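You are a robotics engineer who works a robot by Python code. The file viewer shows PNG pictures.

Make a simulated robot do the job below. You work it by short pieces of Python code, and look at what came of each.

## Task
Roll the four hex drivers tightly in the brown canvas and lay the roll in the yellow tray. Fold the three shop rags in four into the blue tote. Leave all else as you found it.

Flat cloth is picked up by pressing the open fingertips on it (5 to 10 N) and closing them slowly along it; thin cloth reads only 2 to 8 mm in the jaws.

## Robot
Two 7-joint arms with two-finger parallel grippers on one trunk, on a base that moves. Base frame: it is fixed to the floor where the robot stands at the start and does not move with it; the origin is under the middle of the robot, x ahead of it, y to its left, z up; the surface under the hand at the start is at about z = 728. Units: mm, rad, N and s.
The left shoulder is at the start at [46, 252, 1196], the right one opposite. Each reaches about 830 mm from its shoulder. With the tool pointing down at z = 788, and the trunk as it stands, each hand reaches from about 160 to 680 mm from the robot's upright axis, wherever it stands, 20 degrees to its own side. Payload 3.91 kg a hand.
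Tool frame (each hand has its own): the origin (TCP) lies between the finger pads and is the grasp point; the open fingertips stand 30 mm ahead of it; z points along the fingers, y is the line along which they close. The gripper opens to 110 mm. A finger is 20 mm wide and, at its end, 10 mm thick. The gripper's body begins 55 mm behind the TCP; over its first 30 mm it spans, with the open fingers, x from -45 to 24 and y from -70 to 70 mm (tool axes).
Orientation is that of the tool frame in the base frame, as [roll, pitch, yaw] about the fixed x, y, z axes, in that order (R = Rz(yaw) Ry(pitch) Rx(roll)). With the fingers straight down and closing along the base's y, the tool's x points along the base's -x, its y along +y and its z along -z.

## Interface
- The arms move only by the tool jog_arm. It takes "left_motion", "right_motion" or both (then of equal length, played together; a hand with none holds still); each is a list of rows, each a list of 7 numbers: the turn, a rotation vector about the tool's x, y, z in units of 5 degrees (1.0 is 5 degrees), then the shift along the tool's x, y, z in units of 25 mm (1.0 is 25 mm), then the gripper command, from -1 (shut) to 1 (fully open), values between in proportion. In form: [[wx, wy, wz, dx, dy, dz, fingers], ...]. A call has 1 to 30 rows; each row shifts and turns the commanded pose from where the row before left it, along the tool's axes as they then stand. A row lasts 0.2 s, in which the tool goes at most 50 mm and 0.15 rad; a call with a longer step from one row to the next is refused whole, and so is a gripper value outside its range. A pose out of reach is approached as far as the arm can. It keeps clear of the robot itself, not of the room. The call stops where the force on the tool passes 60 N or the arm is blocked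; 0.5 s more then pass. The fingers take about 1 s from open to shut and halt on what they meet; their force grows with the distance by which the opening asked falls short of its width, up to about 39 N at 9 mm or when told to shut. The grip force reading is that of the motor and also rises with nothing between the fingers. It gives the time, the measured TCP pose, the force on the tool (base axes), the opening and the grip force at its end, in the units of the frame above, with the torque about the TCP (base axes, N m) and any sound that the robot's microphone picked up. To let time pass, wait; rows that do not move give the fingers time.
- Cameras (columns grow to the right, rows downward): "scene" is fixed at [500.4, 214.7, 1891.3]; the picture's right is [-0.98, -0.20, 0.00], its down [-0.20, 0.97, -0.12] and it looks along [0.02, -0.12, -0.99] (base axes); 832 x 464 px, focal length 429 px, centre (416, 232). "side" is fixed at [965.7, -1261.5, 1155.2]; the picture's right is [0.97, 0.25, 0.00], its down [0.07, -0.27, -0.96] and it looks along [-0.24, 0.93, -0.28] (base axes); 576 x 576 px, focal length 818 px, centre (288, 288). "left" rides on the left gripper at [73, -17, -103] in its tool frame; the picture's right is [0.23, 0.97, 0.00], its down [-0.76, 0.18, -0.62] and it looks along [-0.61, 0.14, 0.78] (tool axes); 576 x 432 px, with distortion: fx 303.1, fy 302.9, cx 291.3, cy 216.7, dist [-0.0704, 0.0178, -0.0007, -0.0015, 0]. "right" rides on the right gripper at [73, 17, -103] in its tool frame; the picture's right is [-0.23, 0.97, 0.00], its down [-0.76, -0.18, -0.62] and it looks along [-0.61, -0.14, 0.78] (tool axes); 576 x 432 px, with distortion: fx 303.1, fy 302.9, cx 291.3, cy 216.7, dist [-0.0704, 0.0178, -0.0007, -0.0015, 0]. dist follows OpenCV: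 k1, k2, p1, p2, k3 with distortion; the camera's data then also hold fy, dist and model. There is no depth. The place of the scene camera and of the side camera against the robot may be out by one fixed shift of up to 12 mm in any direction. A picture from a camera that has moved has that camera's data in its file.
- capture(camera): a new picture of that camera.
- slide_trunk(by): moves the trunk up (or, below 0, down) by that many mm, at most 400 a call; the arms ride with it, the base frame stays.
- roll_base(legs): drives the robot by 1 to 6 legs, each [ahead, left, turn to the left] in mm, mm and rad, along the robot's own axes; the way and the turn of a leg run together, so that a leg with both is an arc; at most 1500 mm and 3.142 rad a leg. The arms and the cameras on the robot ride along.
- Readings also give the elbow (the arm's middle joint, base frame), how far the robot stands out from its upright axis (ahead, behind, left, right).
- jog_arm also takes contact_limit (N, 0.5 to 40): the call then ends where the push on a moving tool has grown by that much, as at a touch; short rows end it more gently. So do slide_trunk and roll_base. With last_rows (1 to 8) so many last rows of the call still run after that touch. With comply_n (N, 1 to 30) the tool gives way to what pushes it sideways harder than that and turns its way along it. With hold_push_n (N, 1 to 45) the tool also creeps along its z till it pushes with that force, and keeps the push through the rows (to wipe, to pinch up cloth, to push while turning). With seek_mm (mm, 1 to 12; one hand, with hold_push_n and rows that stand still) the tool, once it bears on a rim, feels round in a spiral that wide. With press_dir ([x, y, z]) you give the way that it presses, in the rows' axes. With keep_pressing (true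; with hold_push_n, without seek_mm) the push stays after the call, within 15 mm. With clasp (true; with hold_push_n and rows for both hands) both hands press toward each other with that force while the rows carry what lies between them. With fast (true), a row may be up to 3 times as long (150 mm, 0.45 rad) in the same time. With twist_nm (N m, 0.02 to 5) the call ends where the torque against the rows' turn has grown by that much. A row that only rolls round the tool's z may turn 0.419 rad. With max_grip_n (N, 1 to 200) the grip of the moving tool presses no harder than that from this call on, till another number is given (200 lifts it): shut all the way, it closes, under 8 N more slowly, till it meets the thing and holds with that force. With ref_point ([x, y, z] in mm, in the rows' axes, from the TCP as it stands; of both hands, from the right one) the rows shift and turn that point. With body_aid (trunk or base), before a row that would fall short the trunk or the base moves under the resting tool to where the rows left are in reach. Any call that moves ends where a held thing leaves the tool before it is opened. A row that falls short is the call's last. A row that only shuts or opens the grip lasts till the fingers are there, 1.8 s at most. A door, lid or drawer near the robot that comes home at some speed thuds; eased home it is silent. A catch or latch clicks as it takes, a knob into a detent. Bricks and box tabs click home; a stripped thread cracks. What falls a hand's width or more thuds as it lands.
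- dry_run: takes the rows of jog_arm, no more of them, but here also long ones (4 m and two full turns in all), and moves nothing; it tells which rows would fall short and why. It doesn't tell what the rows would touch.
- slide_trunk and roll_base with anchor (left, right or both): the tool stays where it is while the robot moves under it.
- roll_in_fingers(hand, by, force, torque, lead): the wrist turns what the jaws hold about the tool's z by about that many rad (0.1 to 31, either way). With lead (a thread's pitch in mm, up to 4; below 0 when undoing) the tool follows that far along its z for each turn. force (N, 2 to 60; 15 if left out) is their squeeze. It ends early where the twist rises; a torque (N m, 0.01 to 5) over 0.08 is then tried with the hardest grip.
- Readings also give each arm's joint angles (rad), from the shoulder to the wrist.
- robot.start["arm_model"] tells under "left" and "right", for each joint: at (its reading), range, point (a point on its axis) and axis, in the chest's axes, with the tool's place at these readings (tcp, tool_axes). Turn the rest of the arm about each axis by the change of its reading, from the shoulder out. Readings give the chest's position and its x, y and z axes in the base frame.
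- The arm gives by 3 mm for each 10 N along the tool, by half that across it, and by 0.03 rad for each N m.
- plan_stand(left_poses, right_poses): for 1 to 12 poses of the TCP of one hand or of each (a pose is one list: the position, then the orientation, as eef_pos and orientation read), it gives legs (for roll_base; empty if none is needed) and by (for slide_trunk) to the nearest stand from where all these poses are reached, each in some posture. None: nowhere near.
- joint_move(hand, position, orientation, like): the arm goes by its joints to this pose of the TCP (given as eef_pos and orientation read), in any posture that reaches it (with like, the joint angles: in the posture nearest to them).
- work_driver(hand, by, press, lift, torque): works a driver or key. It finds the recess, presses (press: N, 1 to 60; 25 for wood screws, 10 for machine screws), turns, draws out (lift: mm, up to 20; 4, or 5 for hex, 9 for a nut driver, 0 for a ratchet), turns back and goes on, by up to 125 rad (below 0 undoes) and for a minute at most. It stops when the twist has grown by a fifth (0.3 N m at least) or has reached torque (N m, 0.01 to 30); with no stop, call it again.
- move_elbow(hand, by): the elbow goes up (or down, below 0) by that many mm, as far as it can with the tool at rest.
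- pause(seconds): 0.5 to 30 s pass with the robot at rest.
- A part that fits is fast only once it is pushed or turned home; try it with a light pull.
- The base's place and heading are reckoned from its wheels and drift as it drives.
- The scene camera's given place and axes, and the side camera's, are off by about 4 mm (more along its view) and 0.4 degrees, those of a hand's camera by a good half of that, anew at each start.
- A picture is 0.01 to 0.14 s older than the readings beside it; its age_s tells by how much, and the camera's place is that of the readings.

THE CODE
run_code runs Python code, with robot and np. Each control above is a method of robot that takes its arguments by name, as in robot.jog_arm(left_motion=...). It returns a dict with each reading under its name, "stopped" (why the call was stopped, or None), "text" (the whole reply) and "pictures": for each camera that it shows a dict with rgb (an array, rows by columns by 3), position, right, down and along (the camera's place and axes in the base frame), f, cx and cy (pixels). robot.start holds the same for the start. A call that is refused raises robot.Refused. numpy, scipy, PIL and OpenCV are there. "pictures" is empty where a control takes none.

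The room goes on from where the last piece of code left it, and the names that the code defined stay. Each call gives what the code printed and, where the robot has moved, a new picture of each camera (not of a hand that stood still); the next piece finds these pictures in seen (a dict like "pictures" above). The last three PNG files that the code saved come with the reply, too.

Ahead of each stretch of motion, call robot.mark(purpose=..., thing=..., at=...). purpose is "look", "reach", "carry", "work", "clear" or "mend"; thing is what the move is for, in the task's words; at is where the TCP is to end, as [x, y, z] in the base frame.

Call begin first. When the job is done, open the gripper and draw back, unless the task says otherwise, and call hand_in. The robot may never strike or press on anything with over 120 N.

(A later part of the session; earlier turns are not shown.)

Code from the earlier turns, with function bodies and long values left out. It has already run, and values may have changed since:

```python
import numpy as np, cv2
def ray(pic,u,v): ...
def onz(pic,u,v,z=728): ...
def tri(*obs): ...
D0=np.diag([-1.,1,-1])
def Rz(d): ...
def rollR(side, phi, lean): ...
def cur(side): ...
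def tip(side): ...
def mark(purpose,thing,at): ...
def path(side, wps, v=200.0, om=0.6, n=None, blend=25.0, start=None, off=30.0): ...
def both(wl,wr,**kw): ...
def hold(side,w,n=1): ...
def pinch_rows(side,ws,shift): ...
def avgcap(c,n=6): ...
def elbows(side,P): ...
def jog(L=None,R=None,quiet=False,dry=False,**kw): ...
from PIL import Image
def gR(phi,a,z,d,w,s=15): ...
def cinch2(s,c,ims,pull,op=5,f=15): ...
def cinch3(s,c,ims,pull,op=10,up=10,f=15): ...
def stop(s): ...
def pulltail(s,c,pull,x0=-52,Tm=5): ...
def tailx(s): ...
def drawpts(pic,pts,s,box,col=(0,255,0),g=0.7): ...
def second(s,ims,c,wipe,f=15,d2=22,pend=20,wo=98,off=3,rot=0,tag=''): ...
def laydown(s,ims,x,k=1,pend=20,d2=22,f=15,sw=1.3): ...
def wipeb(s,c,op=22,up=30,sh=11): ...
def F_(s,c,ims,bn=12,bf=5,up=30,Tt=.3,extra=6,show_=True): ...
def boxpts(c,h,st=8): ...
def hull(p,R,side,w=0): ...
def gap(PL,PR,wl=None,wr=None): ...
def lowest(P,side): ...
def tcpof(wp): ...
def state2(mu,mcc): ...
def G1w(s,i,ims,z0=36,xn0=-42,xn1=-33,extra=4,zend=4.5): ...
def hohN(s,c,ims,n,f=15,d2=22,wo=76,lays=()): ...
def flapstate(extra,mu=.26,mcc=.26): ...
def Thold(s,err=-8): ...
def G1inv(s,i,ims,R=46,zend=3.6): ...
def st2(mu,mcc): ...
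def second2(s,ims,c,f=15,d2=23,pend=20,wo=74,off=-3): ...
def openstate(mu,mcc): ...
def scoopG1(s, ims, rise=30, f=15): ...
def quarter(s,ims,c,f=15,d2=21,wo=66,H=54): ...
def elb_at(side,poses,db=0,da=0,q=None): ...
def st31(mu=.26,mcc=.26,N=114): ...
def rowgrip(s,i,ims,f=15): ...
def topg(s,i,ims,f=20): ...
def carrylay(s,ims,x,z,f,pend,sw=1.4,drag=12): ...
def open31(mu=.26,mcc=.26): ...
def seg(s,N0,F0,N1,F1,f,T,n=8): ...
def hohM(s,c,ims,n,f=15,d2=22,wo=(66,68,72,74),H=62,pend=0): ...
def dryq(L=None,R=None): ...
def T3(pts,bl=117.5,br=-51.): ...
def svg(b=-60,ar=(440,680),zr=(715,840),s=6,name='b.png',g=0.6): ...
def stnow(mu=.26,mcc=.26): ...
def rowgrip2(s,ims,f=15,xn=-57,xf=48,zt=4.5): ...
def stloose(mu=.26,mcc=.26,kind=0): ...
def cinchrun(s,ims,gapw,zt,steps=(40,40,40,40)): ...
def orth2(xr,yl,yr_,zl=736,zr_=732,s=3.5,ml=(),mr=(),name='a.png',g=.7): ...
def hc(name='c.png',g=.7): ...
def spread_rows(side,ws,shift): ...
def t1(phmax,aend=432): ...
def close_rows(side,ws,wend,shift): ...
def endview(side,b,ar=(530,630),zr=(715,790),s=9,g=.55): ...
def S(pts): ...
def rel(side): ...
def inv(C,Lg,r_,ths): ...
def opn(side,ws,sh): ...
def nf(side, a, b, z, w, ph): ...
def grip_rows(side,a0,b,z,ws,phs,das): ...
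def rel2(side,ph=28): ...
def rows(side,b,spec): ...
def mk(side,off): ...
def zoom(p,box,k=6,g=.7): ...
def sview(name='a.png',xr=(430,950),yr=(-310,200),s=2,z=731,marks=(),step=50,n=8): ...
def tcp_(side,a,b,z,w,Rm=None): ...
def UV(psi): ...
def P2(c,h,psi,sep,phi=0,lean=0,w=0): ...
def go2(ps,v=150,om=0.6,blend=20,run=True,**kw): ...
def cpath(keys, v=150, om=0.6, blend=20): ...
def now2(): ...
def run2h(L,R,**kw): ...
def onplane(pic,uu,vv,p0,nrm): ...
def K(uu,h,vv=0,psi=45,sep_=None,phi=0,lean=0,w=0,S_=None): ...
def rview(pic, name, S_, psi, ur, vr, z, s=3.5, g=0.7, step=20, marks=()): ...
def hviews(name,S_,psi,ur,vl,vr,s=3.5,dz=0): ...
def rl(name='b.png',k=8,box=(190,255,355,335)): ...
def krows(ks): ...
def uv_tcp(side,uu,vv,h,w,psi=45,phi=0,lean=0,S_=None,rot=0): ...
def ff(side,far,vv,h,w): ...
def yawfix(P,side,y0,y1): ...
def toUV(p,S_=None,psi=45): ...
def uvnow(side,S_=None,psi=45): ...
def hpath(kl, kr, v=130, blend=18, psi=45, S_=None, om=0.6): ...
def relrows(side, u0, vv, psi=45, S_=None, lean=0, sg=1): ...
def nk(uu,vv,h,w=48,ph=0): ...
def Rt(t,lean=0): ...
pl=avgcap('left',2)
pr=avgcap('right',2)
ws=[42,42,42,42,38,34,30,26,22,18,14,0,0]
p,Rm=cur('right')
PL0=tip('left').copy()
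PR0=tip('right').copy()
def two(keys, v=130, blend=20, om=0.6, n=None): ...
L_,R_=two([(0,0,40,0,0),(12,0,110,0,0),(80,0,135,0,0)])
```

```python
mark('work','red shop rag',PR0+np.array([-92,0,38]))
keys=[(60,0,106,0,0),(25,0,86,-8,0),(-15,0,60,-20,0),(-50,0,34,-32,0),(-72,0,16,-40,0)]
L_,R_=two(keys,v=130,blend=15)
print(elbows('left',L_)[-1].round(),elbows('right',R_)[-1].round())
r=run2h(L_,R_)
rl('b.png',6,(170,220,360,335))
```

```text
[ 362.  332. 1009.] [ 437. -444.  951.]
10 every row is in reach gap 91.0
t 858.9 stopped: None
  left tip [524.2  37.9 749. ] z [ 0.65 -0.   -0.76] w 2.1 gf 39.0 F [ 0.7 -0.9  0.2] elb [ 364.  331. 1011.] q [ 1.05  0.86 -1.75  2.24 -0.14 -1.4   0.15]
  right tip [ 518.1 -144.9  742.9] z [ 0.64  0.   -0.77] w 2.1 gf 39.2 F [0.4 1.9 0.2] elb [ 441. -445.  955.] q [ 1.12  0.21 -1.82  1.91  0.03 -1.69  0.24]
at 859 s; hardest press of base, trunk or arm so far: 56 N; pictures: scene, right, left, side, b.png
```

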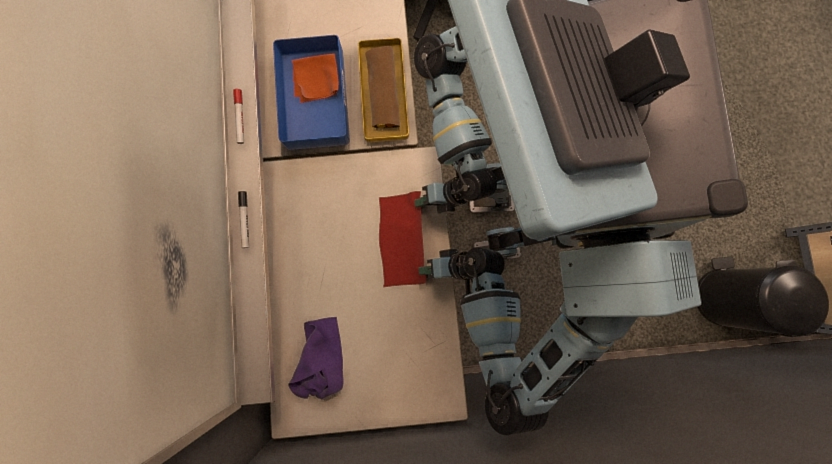

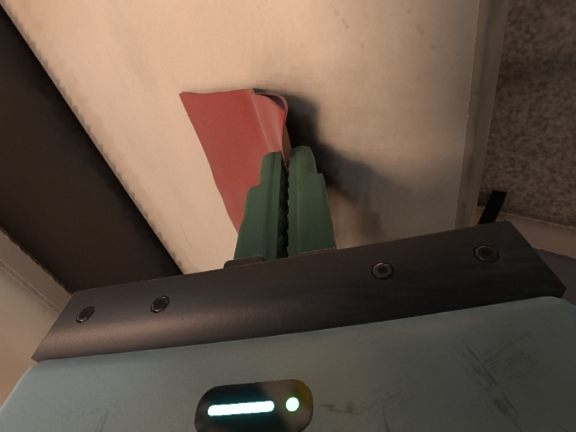

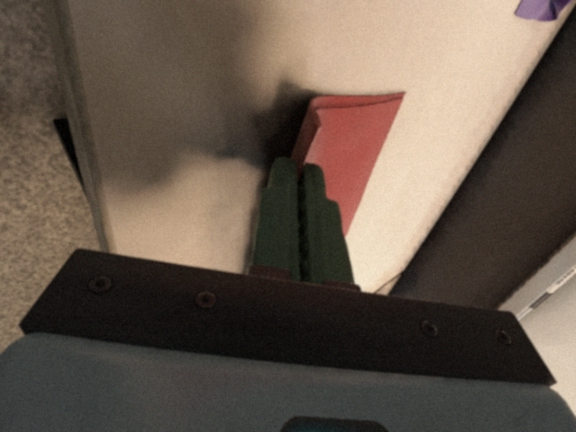

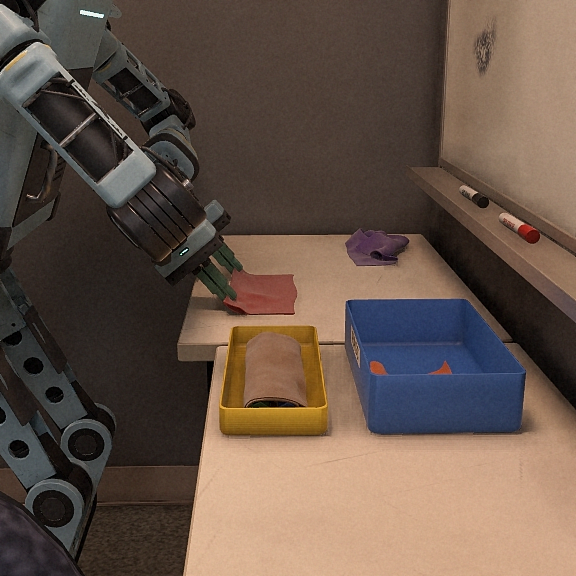

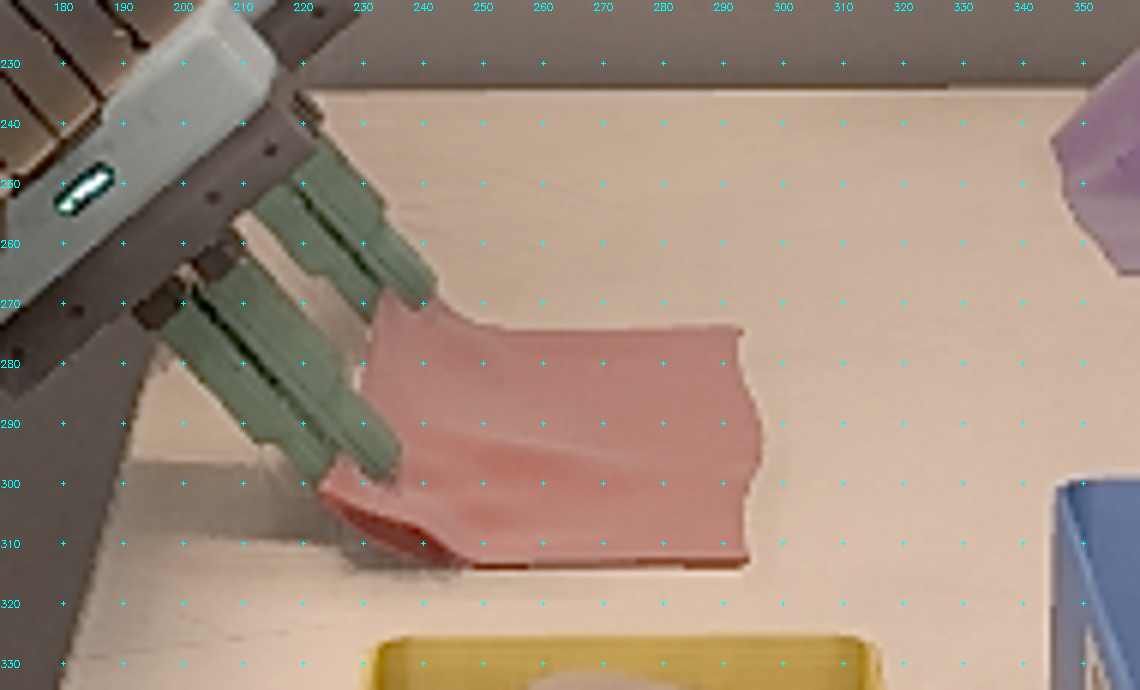

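```python
mark('clear','red shop rag',PR0+np.array([-110,0,70]))
L_,R_=two([(-73,0,16,-40,10)],n=1)
L2,R2=two([(-73,0,17,-40,20)],n=1)
L_=L_+L2*2;R_=R_+R2*2
r=jog(L_,R_,quiet=True)
wl=[(PL0+np.array([-95,1,30]),rollR('left',-40,0),20),(PL0+np.array([-80,20,85]),rollR('left',-25,0),20),((640,130,850),Rz(-40)@D0,10),((715,150,850),D0,0)]
wr=[(PR0+np.array([-95,-1,30]),rollR('right',-40,0),20),(PR0+np.array([-80,0,75]),rollR('right',-25,0),30),((550,-85,790),Rz(40)@D0,56),((562,-53,760),D0,56)]
L_=path('left',wl,v=180,om=0.65,blend=15);R_=path('right',wr,n=len(L_),v=180,om=0.65,blend=15)
print(elbows('left',L_)[:,1].round())
mark('reach','red shop rag',(562,-53,790))
r=run2h(L_,R_)
sc=sview('a.png',xr=(430,950),yr=(-310,440),s=1.6)
```

```text
[336. 346. 356. 359. 360. 359. 358. 355. 352. 348. 342. 337. 332. 326. 319. 312. 308.]
17 every row is in reach gap 84.0
t 863.6 stopped: None
  left tip [714.4 149.4 850.4] z [ 0.01 -0.   -1.  ] w 0.0 gf 28.2 F [0.4 0.8 0.5] elb [ 450.  309. 1090.] q [ 1.45  0.76 -1.23  1.46  1.24 -1.53  0.63]
  right tip [561.8 -52.8 761.2] z [ 0.  0. -1.] w 56.4 gf 0.1 F [0.1 0.4 0.7] elb [ 408. -318.  940.] q [ 0.94 -0.19 -1.03  1.34  0.42 -1.79  1.08]
at 864 s; hardest press of base, trunk or arm so far: 56 N; pictures: scene, right, left, side, a.png
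```

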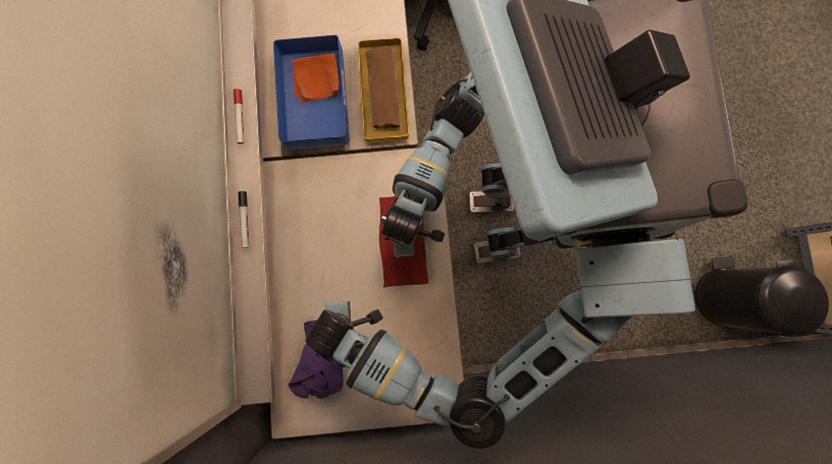

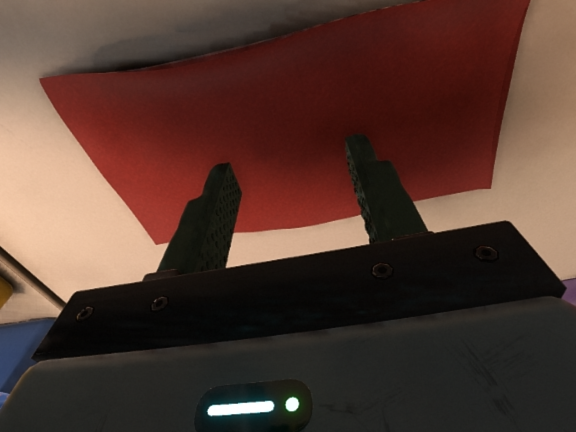

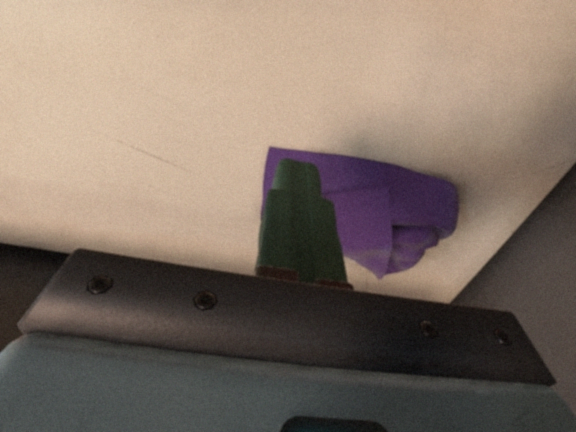

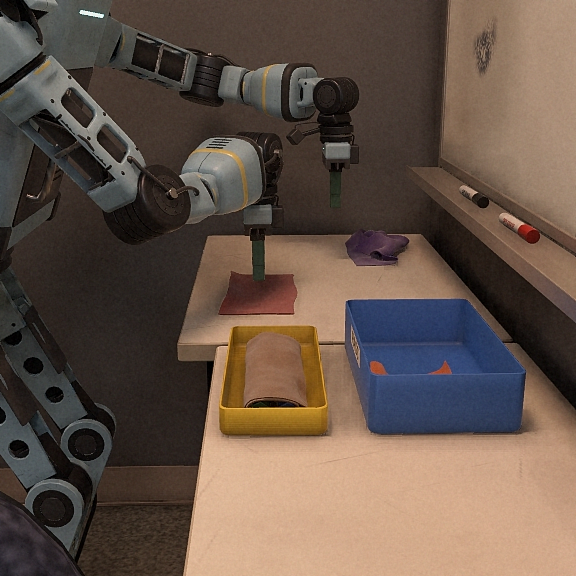

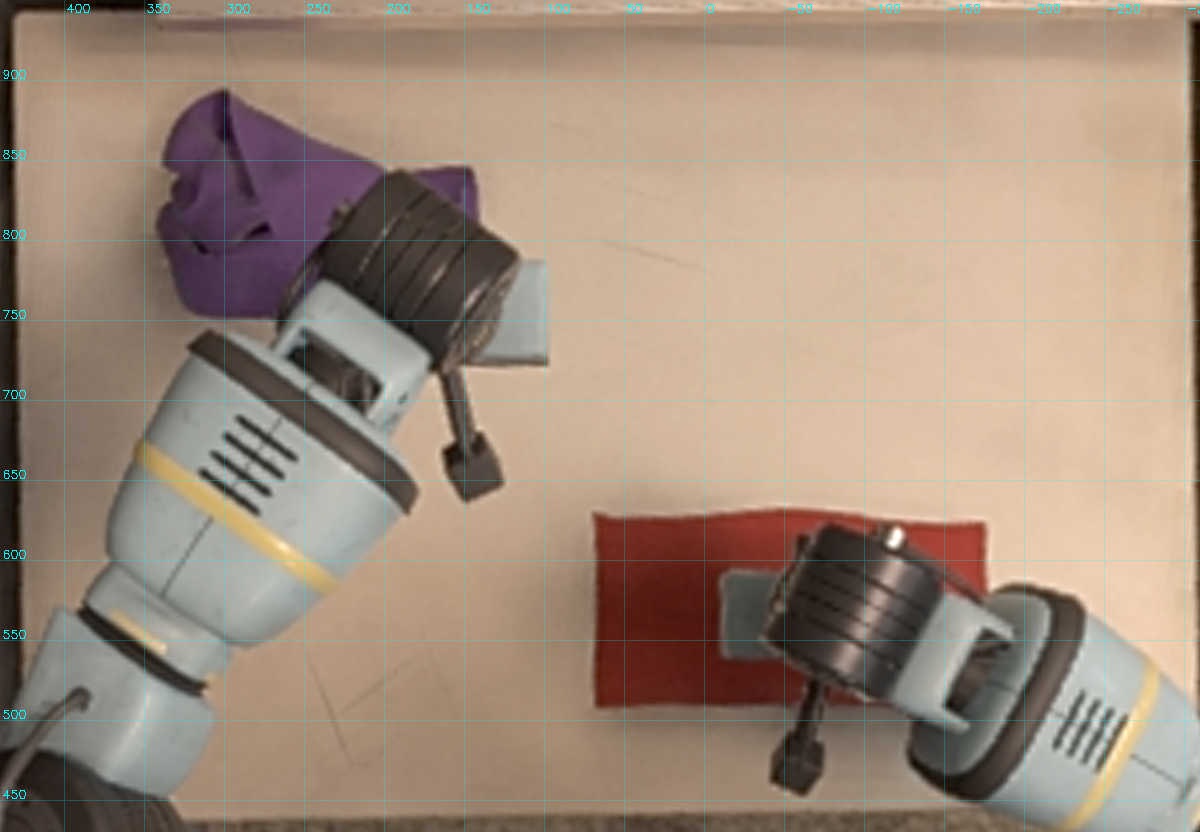

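```python
pr=avgcap('right',4)
X=[onz(pr,*p,729) for p in [(40,79),(156,244),(491,188),(527,1),(300,32),(310,224)]];print(np.round(X,1))
rview(pr,'a.png',np.array([0,0]),0,(490,650),(-200,90),729,s=4)
pl=avgcap('left',8)
rview(pl,'b.png',np.array([0,0]),0,(730,920),(110,370),740,s=4,g=.55)
rl('c.png',10,(335,215,425,275))
```

```text
[[ 496.8 -173.4  729. ]
 [ 620.8 -171.7  729. ]
 [ 625.3   70.8  729. ]
 [ 518.8   70.7  729. ]
 [ 509.4  -35.3  729. ]
 [ 628.   -53.8  729. ]]
at 864 s; hardest press of base, trunk or arm so far: 56 N; pictures: a.png, b.png, c.png
```

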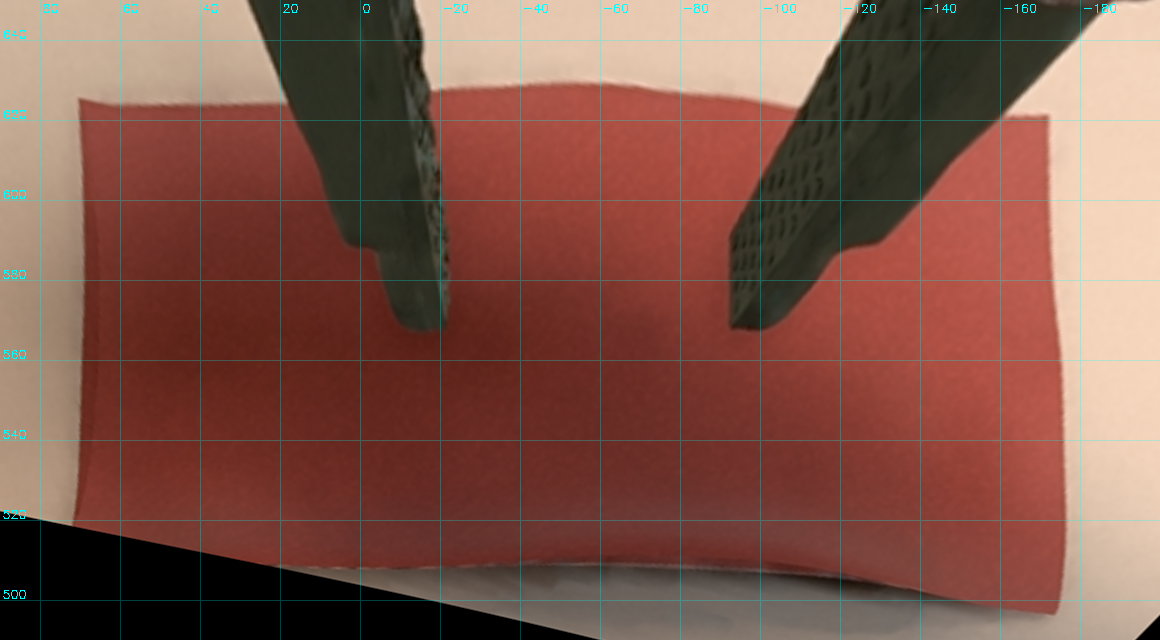

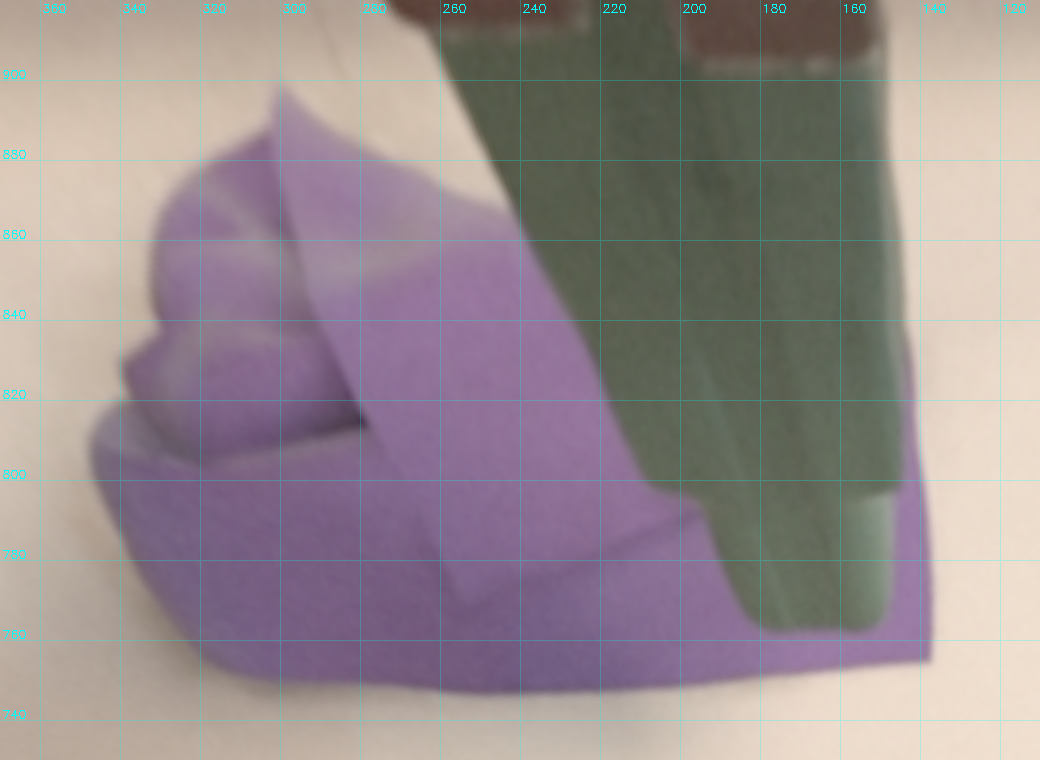

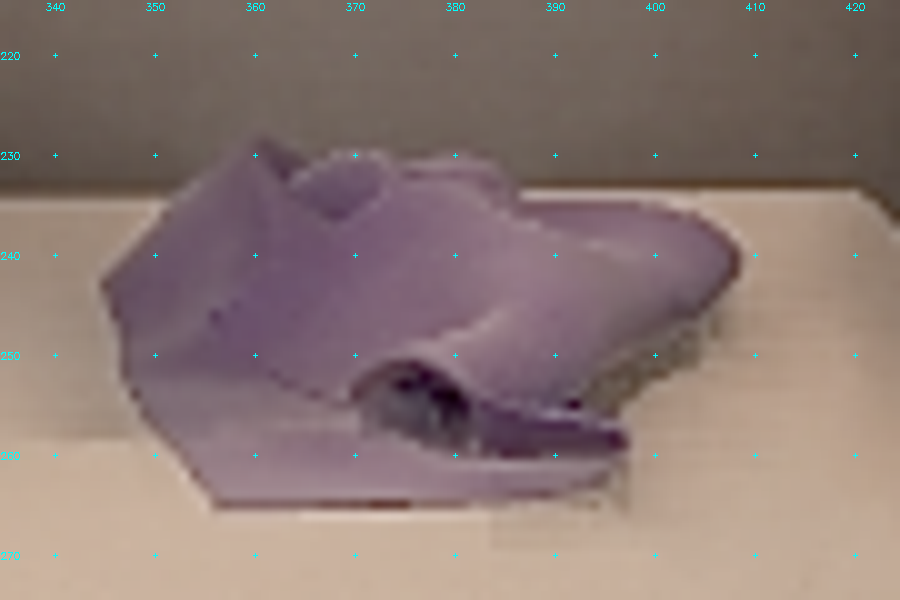

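```python
mark('reach','red shop rag',(567,-52,758))
r=jog(None,path('right',[((567,-52,745),D0,56),((567,-52,733.5),D0,56)],v=70,blend=5),quiet=True)
ws=[56,56,56,56,52,48,44,40,36,32,28,24,20,16,12,0,0]
r=jog(None,pinch_rows('right',ws,(0,0,0)),hold_push_n=9,max_grip_n=200)
```

```text
t 871.0 stopped: None
  right tip [567.4 -50.4 727.4] z [ 0.01  0.   -1.  ] w 8.6 gf 35.3 F [-0.4  0.2  9. ] elb [ 403. -313.  938.] q [ 0.93 -0.2  -1.04  1.22  0.4  -1.68  1.05]
at 871 s; hardest press of base, trunk or arm so far: 56 N; pictures: scene, right, side
```

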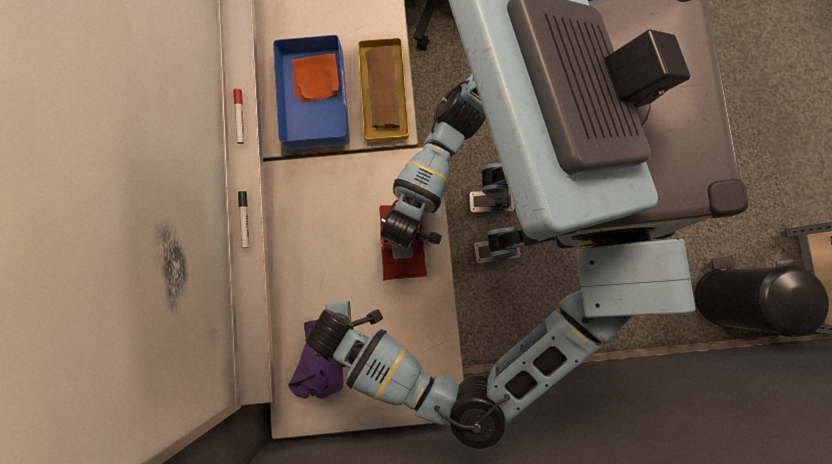

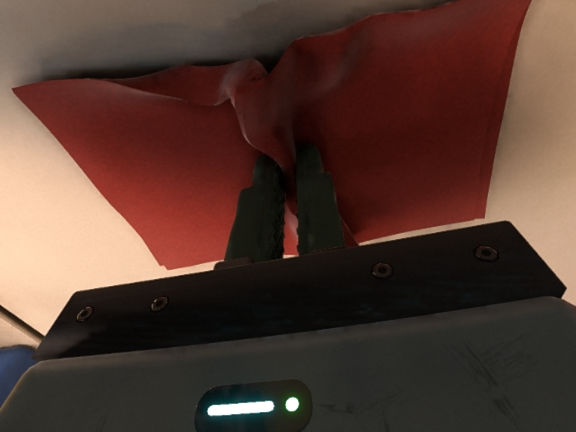

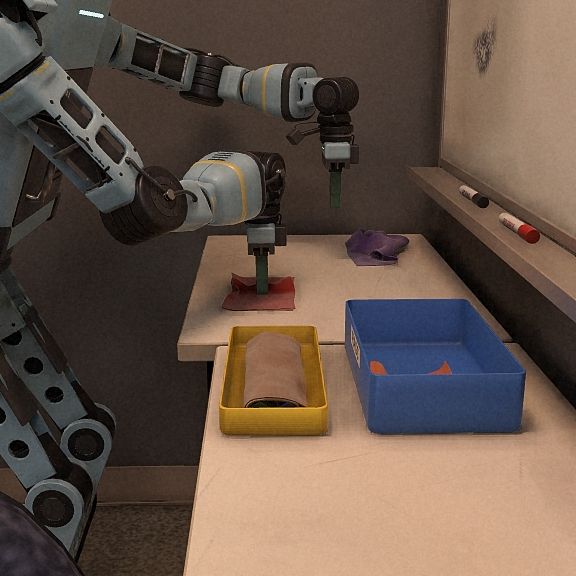

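```python
mark('work','red shop rag',(640,-150,930))
R_=hold('right',0,2)+path('right',[((567,-51,770),D0,0),((572,-56,850),D0,0),((640,-150,900),D0,0)],v=140,blend=25)
t=dryq(None,R_);print(t[:100])
if t.startswith('every'): r=jog(None,R_)
rl('b.png',6,(220,160,400,320))
```

```text
every row is in reach
t 873.8 stopped: None
  right tip [ 640.  -151.5  895.6] z [-0. -0. -1.] w 6.0 gf 25.3 F [0.2 0.7 0.4] elb [ 520. -431. 1065.] q [ 1.48  0.16 -1.25  1.54  1.12 -1.78  1.26]
at 875 s; hardest press of base, trunk or arm so far: 56 N; pictures: scene, right, side, b.png
```

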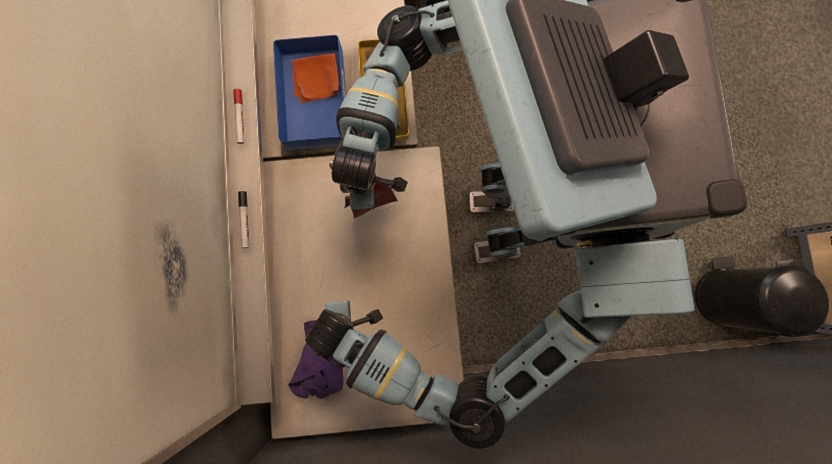

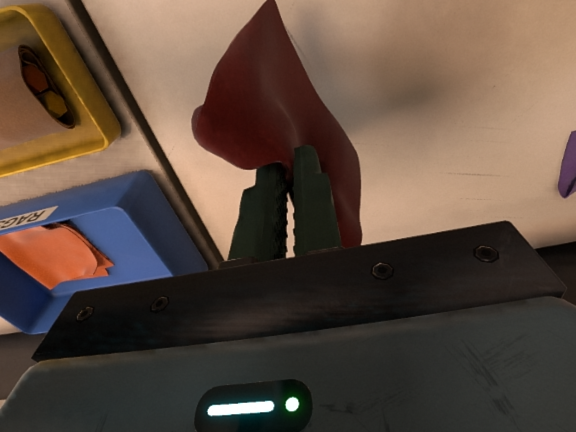

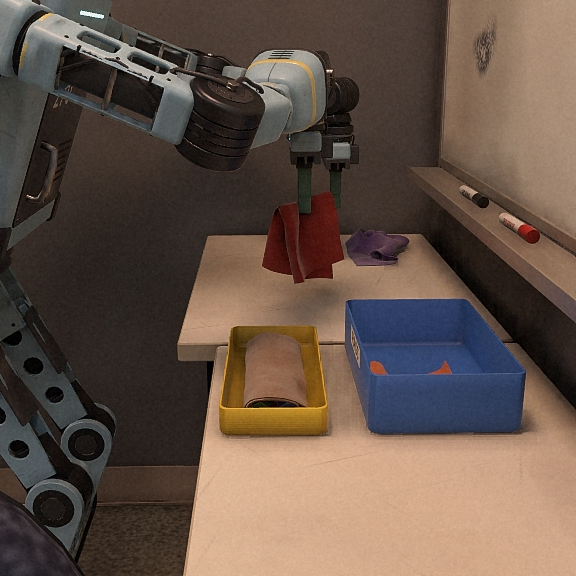

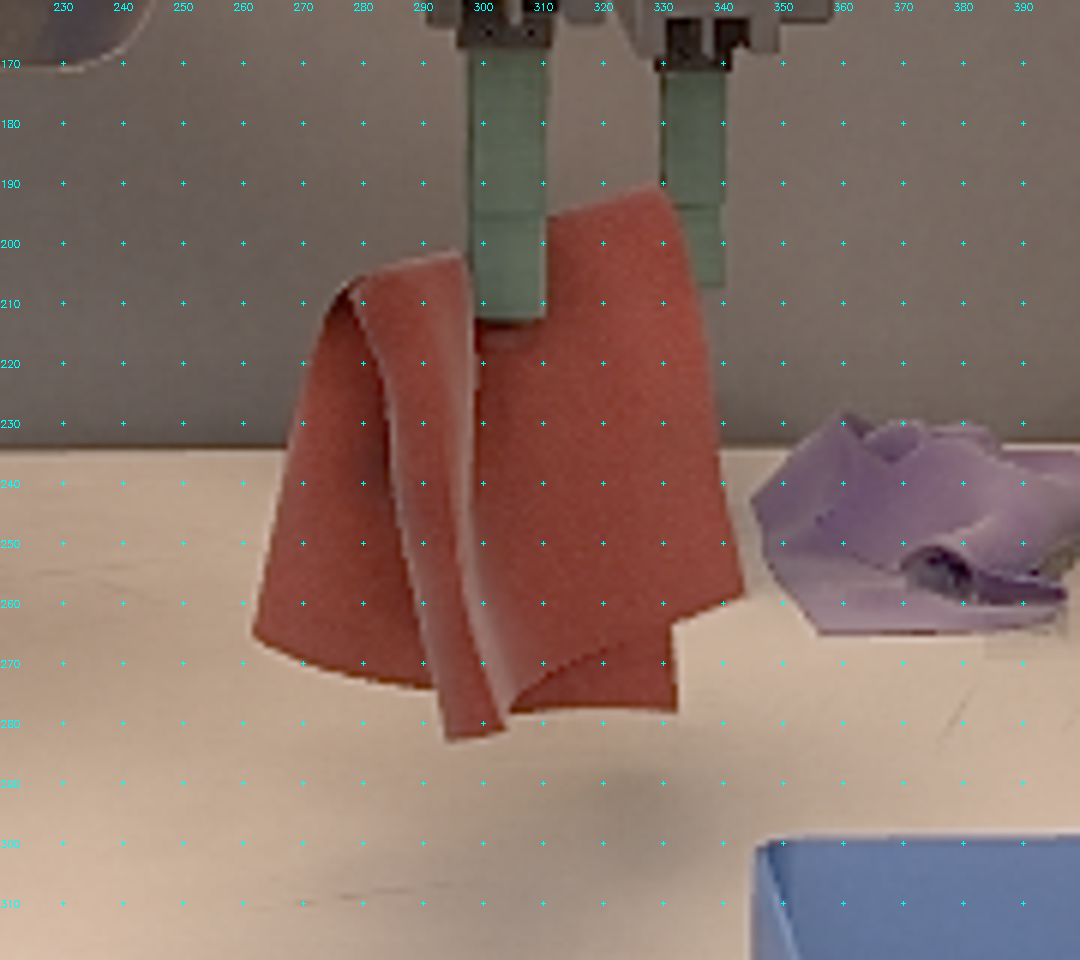

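```python
sc=avgcap('scene',10);pr=avgcap('right',6);sd=avgcap('side',8)
Image.fromarray(zoom(sc,(325,160,425,235),10,.55)).save('a.png')
Image.fromarray(zoom(pr,(170,0,400,260),4,.5)).save('b.png')
print(robot.pause.__doc__)
```

```text
None
at 875 s; hardest press of base, trunk or arm so far: 56 N; pictures: a.png, b.png
```

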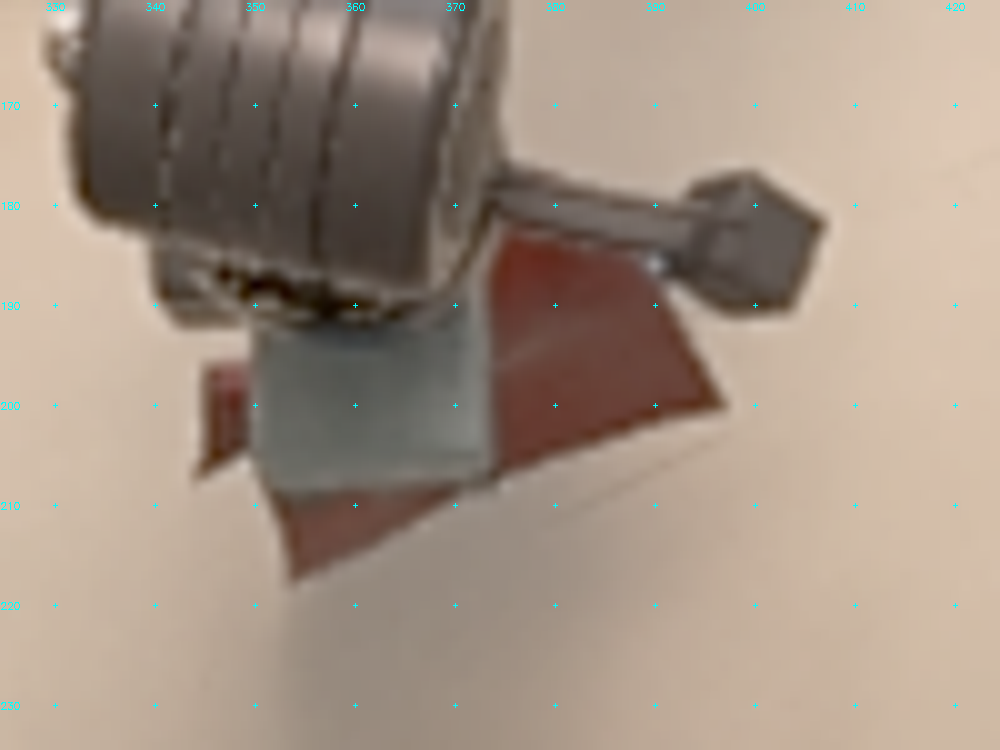

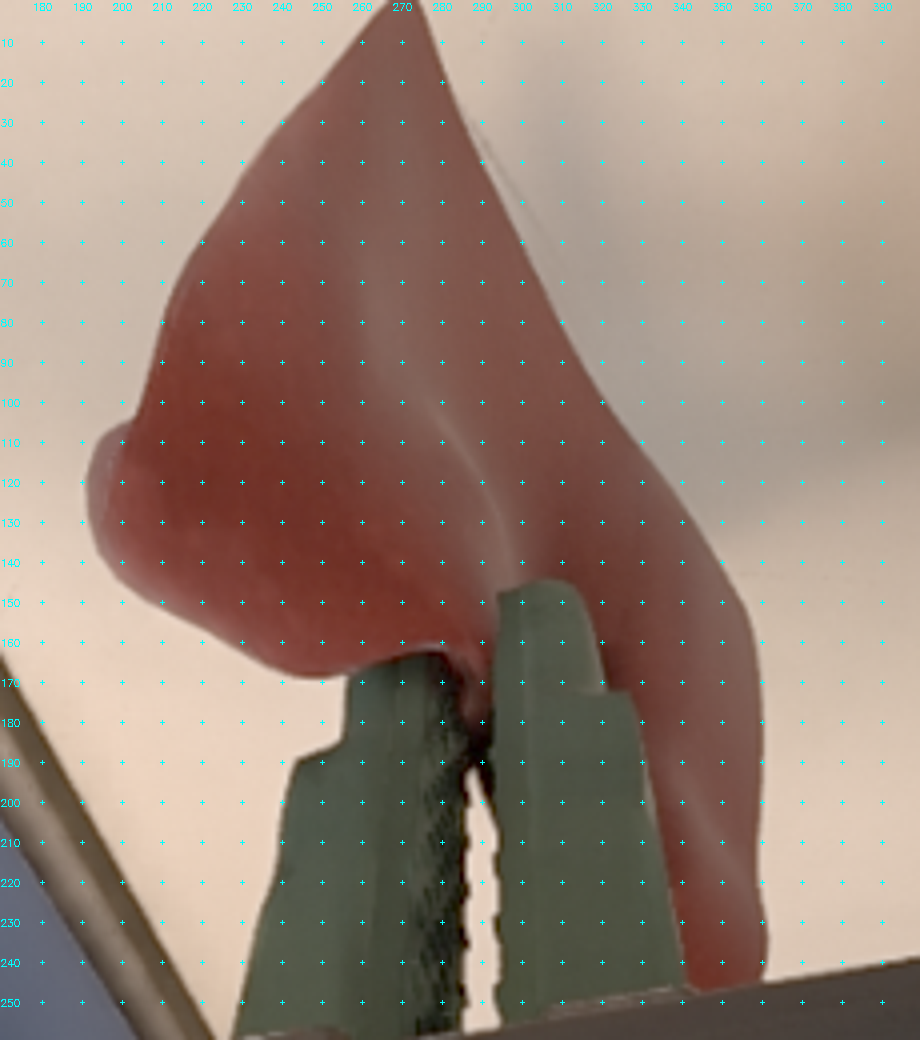

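```python
print(tip('right'))
for nm,o in (('+b near',[(sd,262,265),(sc,396.5,199.5)]),('+b far',[(sd,332,278),(sc,353.5,217)]),('-b far',[(sd,343.5,258.5),(sc,343.5,207)]),('ridge far',[(sd,329,190),(sc,345,196)]),('ridge near',[(sd,278,207),(pr,194,125)]),('+b near2',[(sd,262,265),(pr,271,-4)])):
    p,e=tri(*o);print(nm,p.round(),np.round(e,1))
for b in (-160,-180,-200):
    o,d=ray(sd,294,283);print('near -b corner if b=',b,(o+d*(b-o[1])/d[1]).round())
```

```text
[ 639.97824803 -151.53426147  895.60009805]
+b near [ 569. -151.  805.] [3.5 3.5]
+b far [ 688. -120.  773.] [2. 2.]
-b far [ 706. -141.  813.] [2.5 2.5]
ridge far [ 681. -143.  931.] [4.1 4.1]
ridge near [ 598. -182.  911.] [5.5 5.5]
+b near2 [ 568. -147.  804.] [2.5 2.5]
near -b corner if b= -160 [ 619. -160.  776.]
near -b corner if b= -180 [ 619. -180.  782.]
near -b corner if b= -200 [ 618. -200.  787.]
at 875 s; hardest press of base, trunk or arm so far: 56 N; pictures: none, as the robot has not moved
```

```python
mark('mend','red shop rag',(690,-130,895))
R_=path('right',[((700,-130,868),rollR('right',0,0),0)],v=120,om=0.6)
t=dryq(None,R_);print(len(R_),t[:100])
if t.startswith('every'): r=jog(None,R_)
rl('b.png',6,(250,180,420,330))
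```

```text
15 every row is in reach
t 878.6 stopped: None
  right tip [ 699.4 -129.6  867.9] z [-0. -0. -1.] w 3.4 gf 16.6 F [-0.2  0.3  0.4] elb [ 533. -388. 1099.] q [ 1.6   0.04 -1.42  1.15  1.23 -1.57 -0.48]
at 880 s; hardest press of base, trunk or arm so far: 56 N; pictures: scene, right, side, b.png
```

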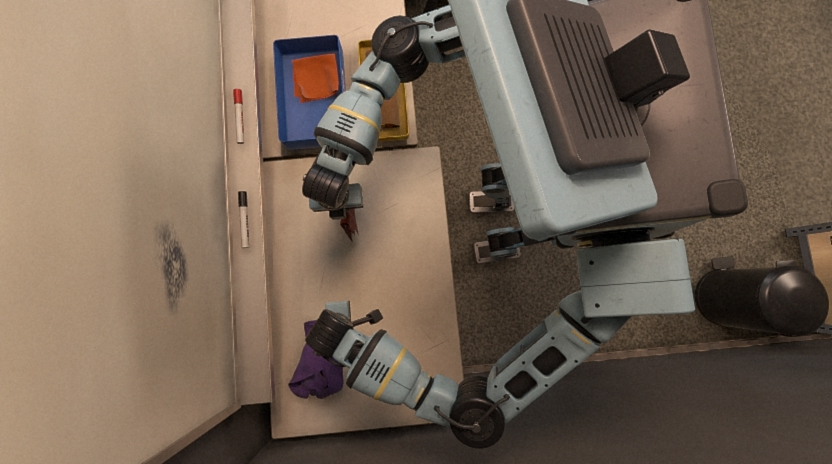

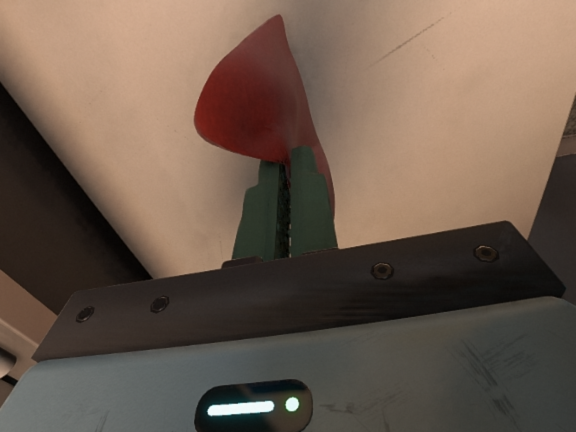

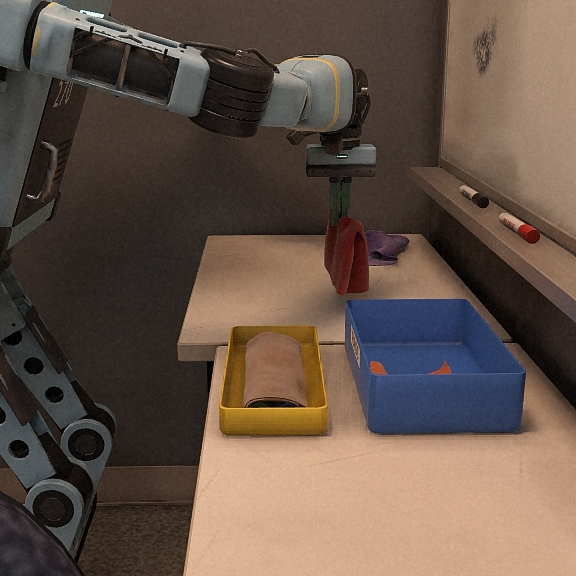

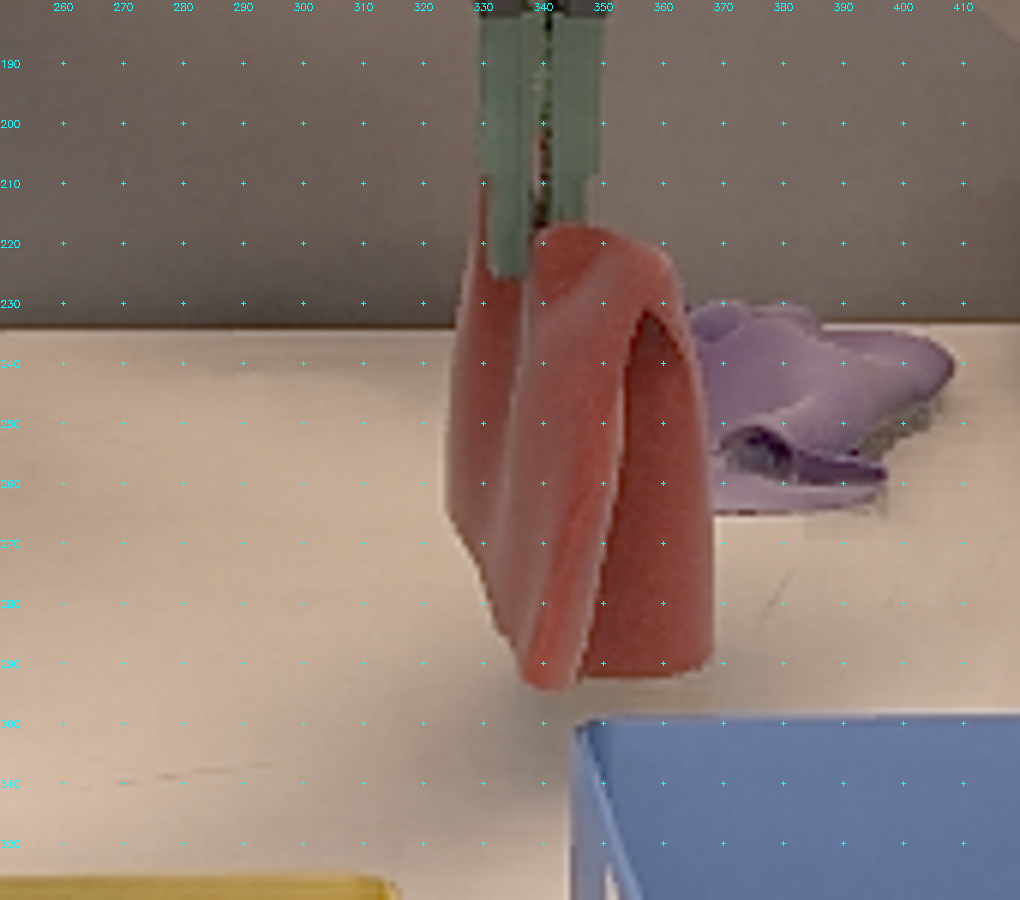

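```python
mark('mend','red shop rag',(520,-130,768))
ks=[(685,118,0),(650,95,-8),(605,65,-20),(565,38,-32),(538,18,-40)]
R_=path('right',[((a,-130,727+h),rollR('right',ph,0),0) for a,h,ph in ks],v=120,blend=15)
t=dryq(None,R_);print(len(R_),t[:100])
if t.startswith('every'): r=jog(None,R_)
rl('b.png',6,(190,230,360,335))
sc=sview('a.png',xr=(480,720),yr=(-250,0),s=4,step=20)
```

```text
11 every row is in reach
t 882.5 stopped: None
  right tip [ 538.7 -129.   744.7] z [ 0.64  0.   -0.77] w 3.4 gf 15.7 F [ 0.1 -0.   0.6] elb [ 479. -416.  994.] q [ 1.3   0.12 -1.95  1.84  0.19 -1.63  0.4 ]
at 882 s; hardest press of base, trunk or arm so far: 56 N; pictures: scene, right, side, b.png, a.png
```

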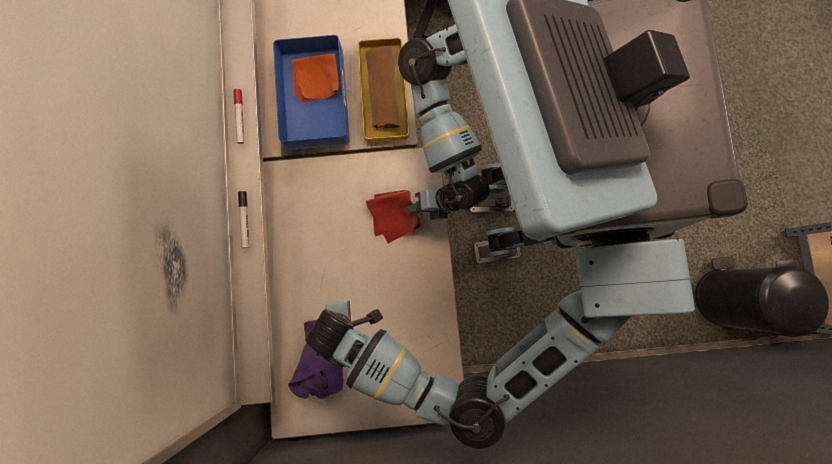

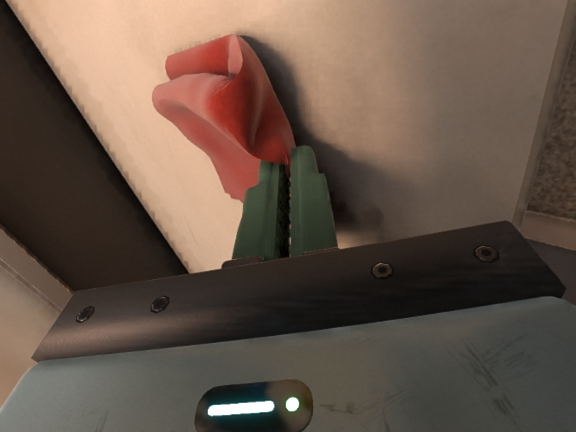

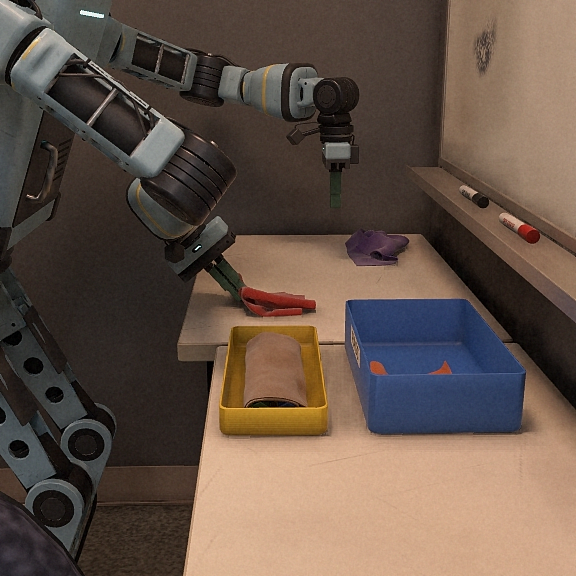

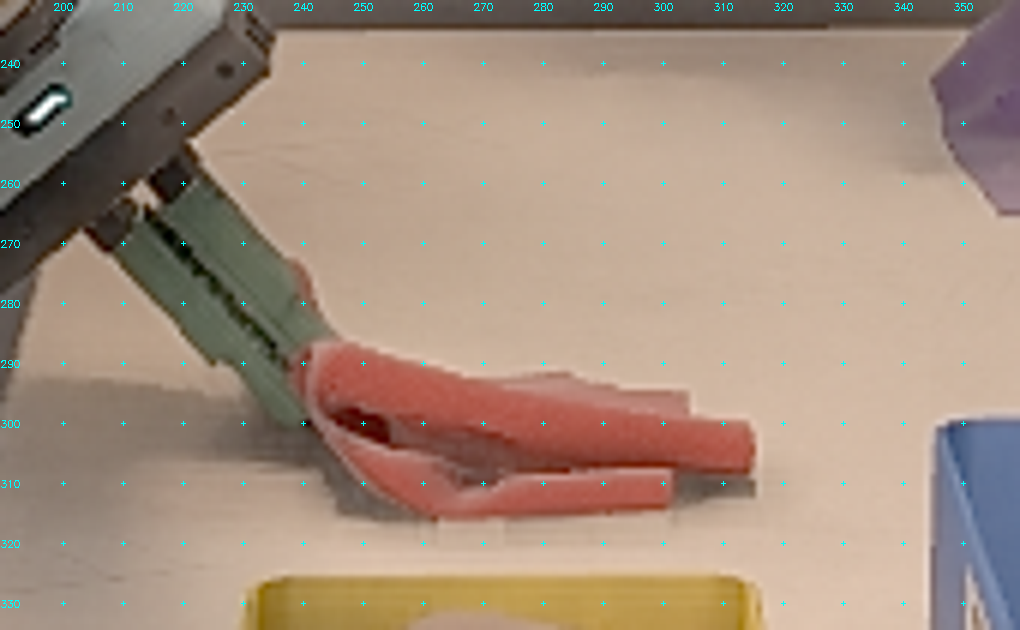

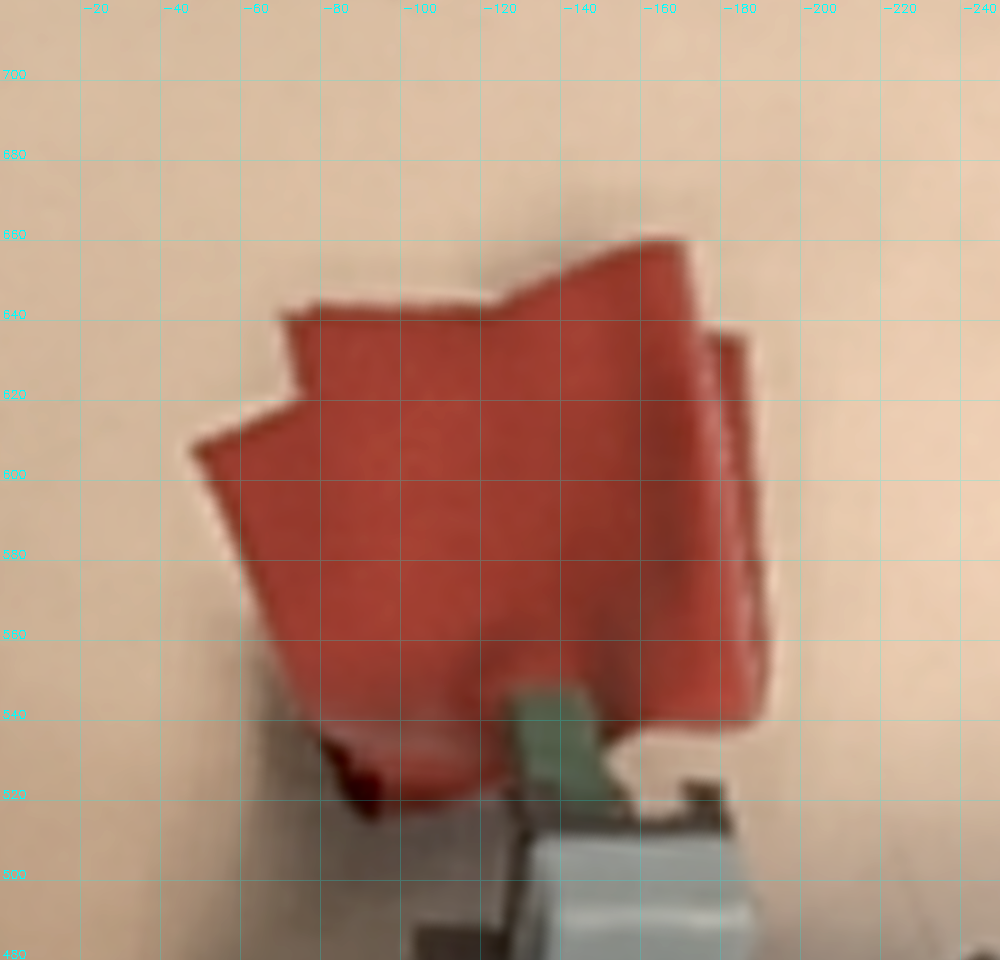

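```python
mark('mend','red shop rag',(500,-190,830))
Rr=rollR('right',-40,0)
R_=[tcp_('right',538,-130,745,12,Rr),tcp_('right',537,-130,746,22,Rr),tcp_('right',537,-130,746,22,Rr)]
R_+=path('right',[((512,-130,760),Rr,22),((510,-135,800),rollR('right',-30,0),22)],v=110,blend=10,start=R_[-1][:2])
R_=R_[:3]+[(p,Rm,22) for p,Rm,w in R_[3:]]
t=dryq(None,R_);print(len(R_),t[:100])
if t.startswith('every'): r=jog(None,R_)
rl('b.png',8,(210,260,340,330))
sc=sview('a.png',xr=(480,720),yr=(-250,0),s=4,step=20)
rview(avgcap('right',4),'c.png',np.array([0,0]),0,(480,720),(-250,0),731,s=4,g=.55)
```

```text
8 every row is in reach
t 884.5 stopped: None
  right tip [ 509.7 -135.1  800.7] z [ 0.5  -0.   -0.87] w 21.6 gf 0.0 F [-0.3  0.2  0.7] elb [ 491. -429. 1011.] q [ 1.35  0.16 -1.8   2.04  0.44 -1.75  0.33]
at 884 s; hardest press of base, trunk or arm so far: 56 N; pictures: scene, right, side, b.png, a.png, c.png
```

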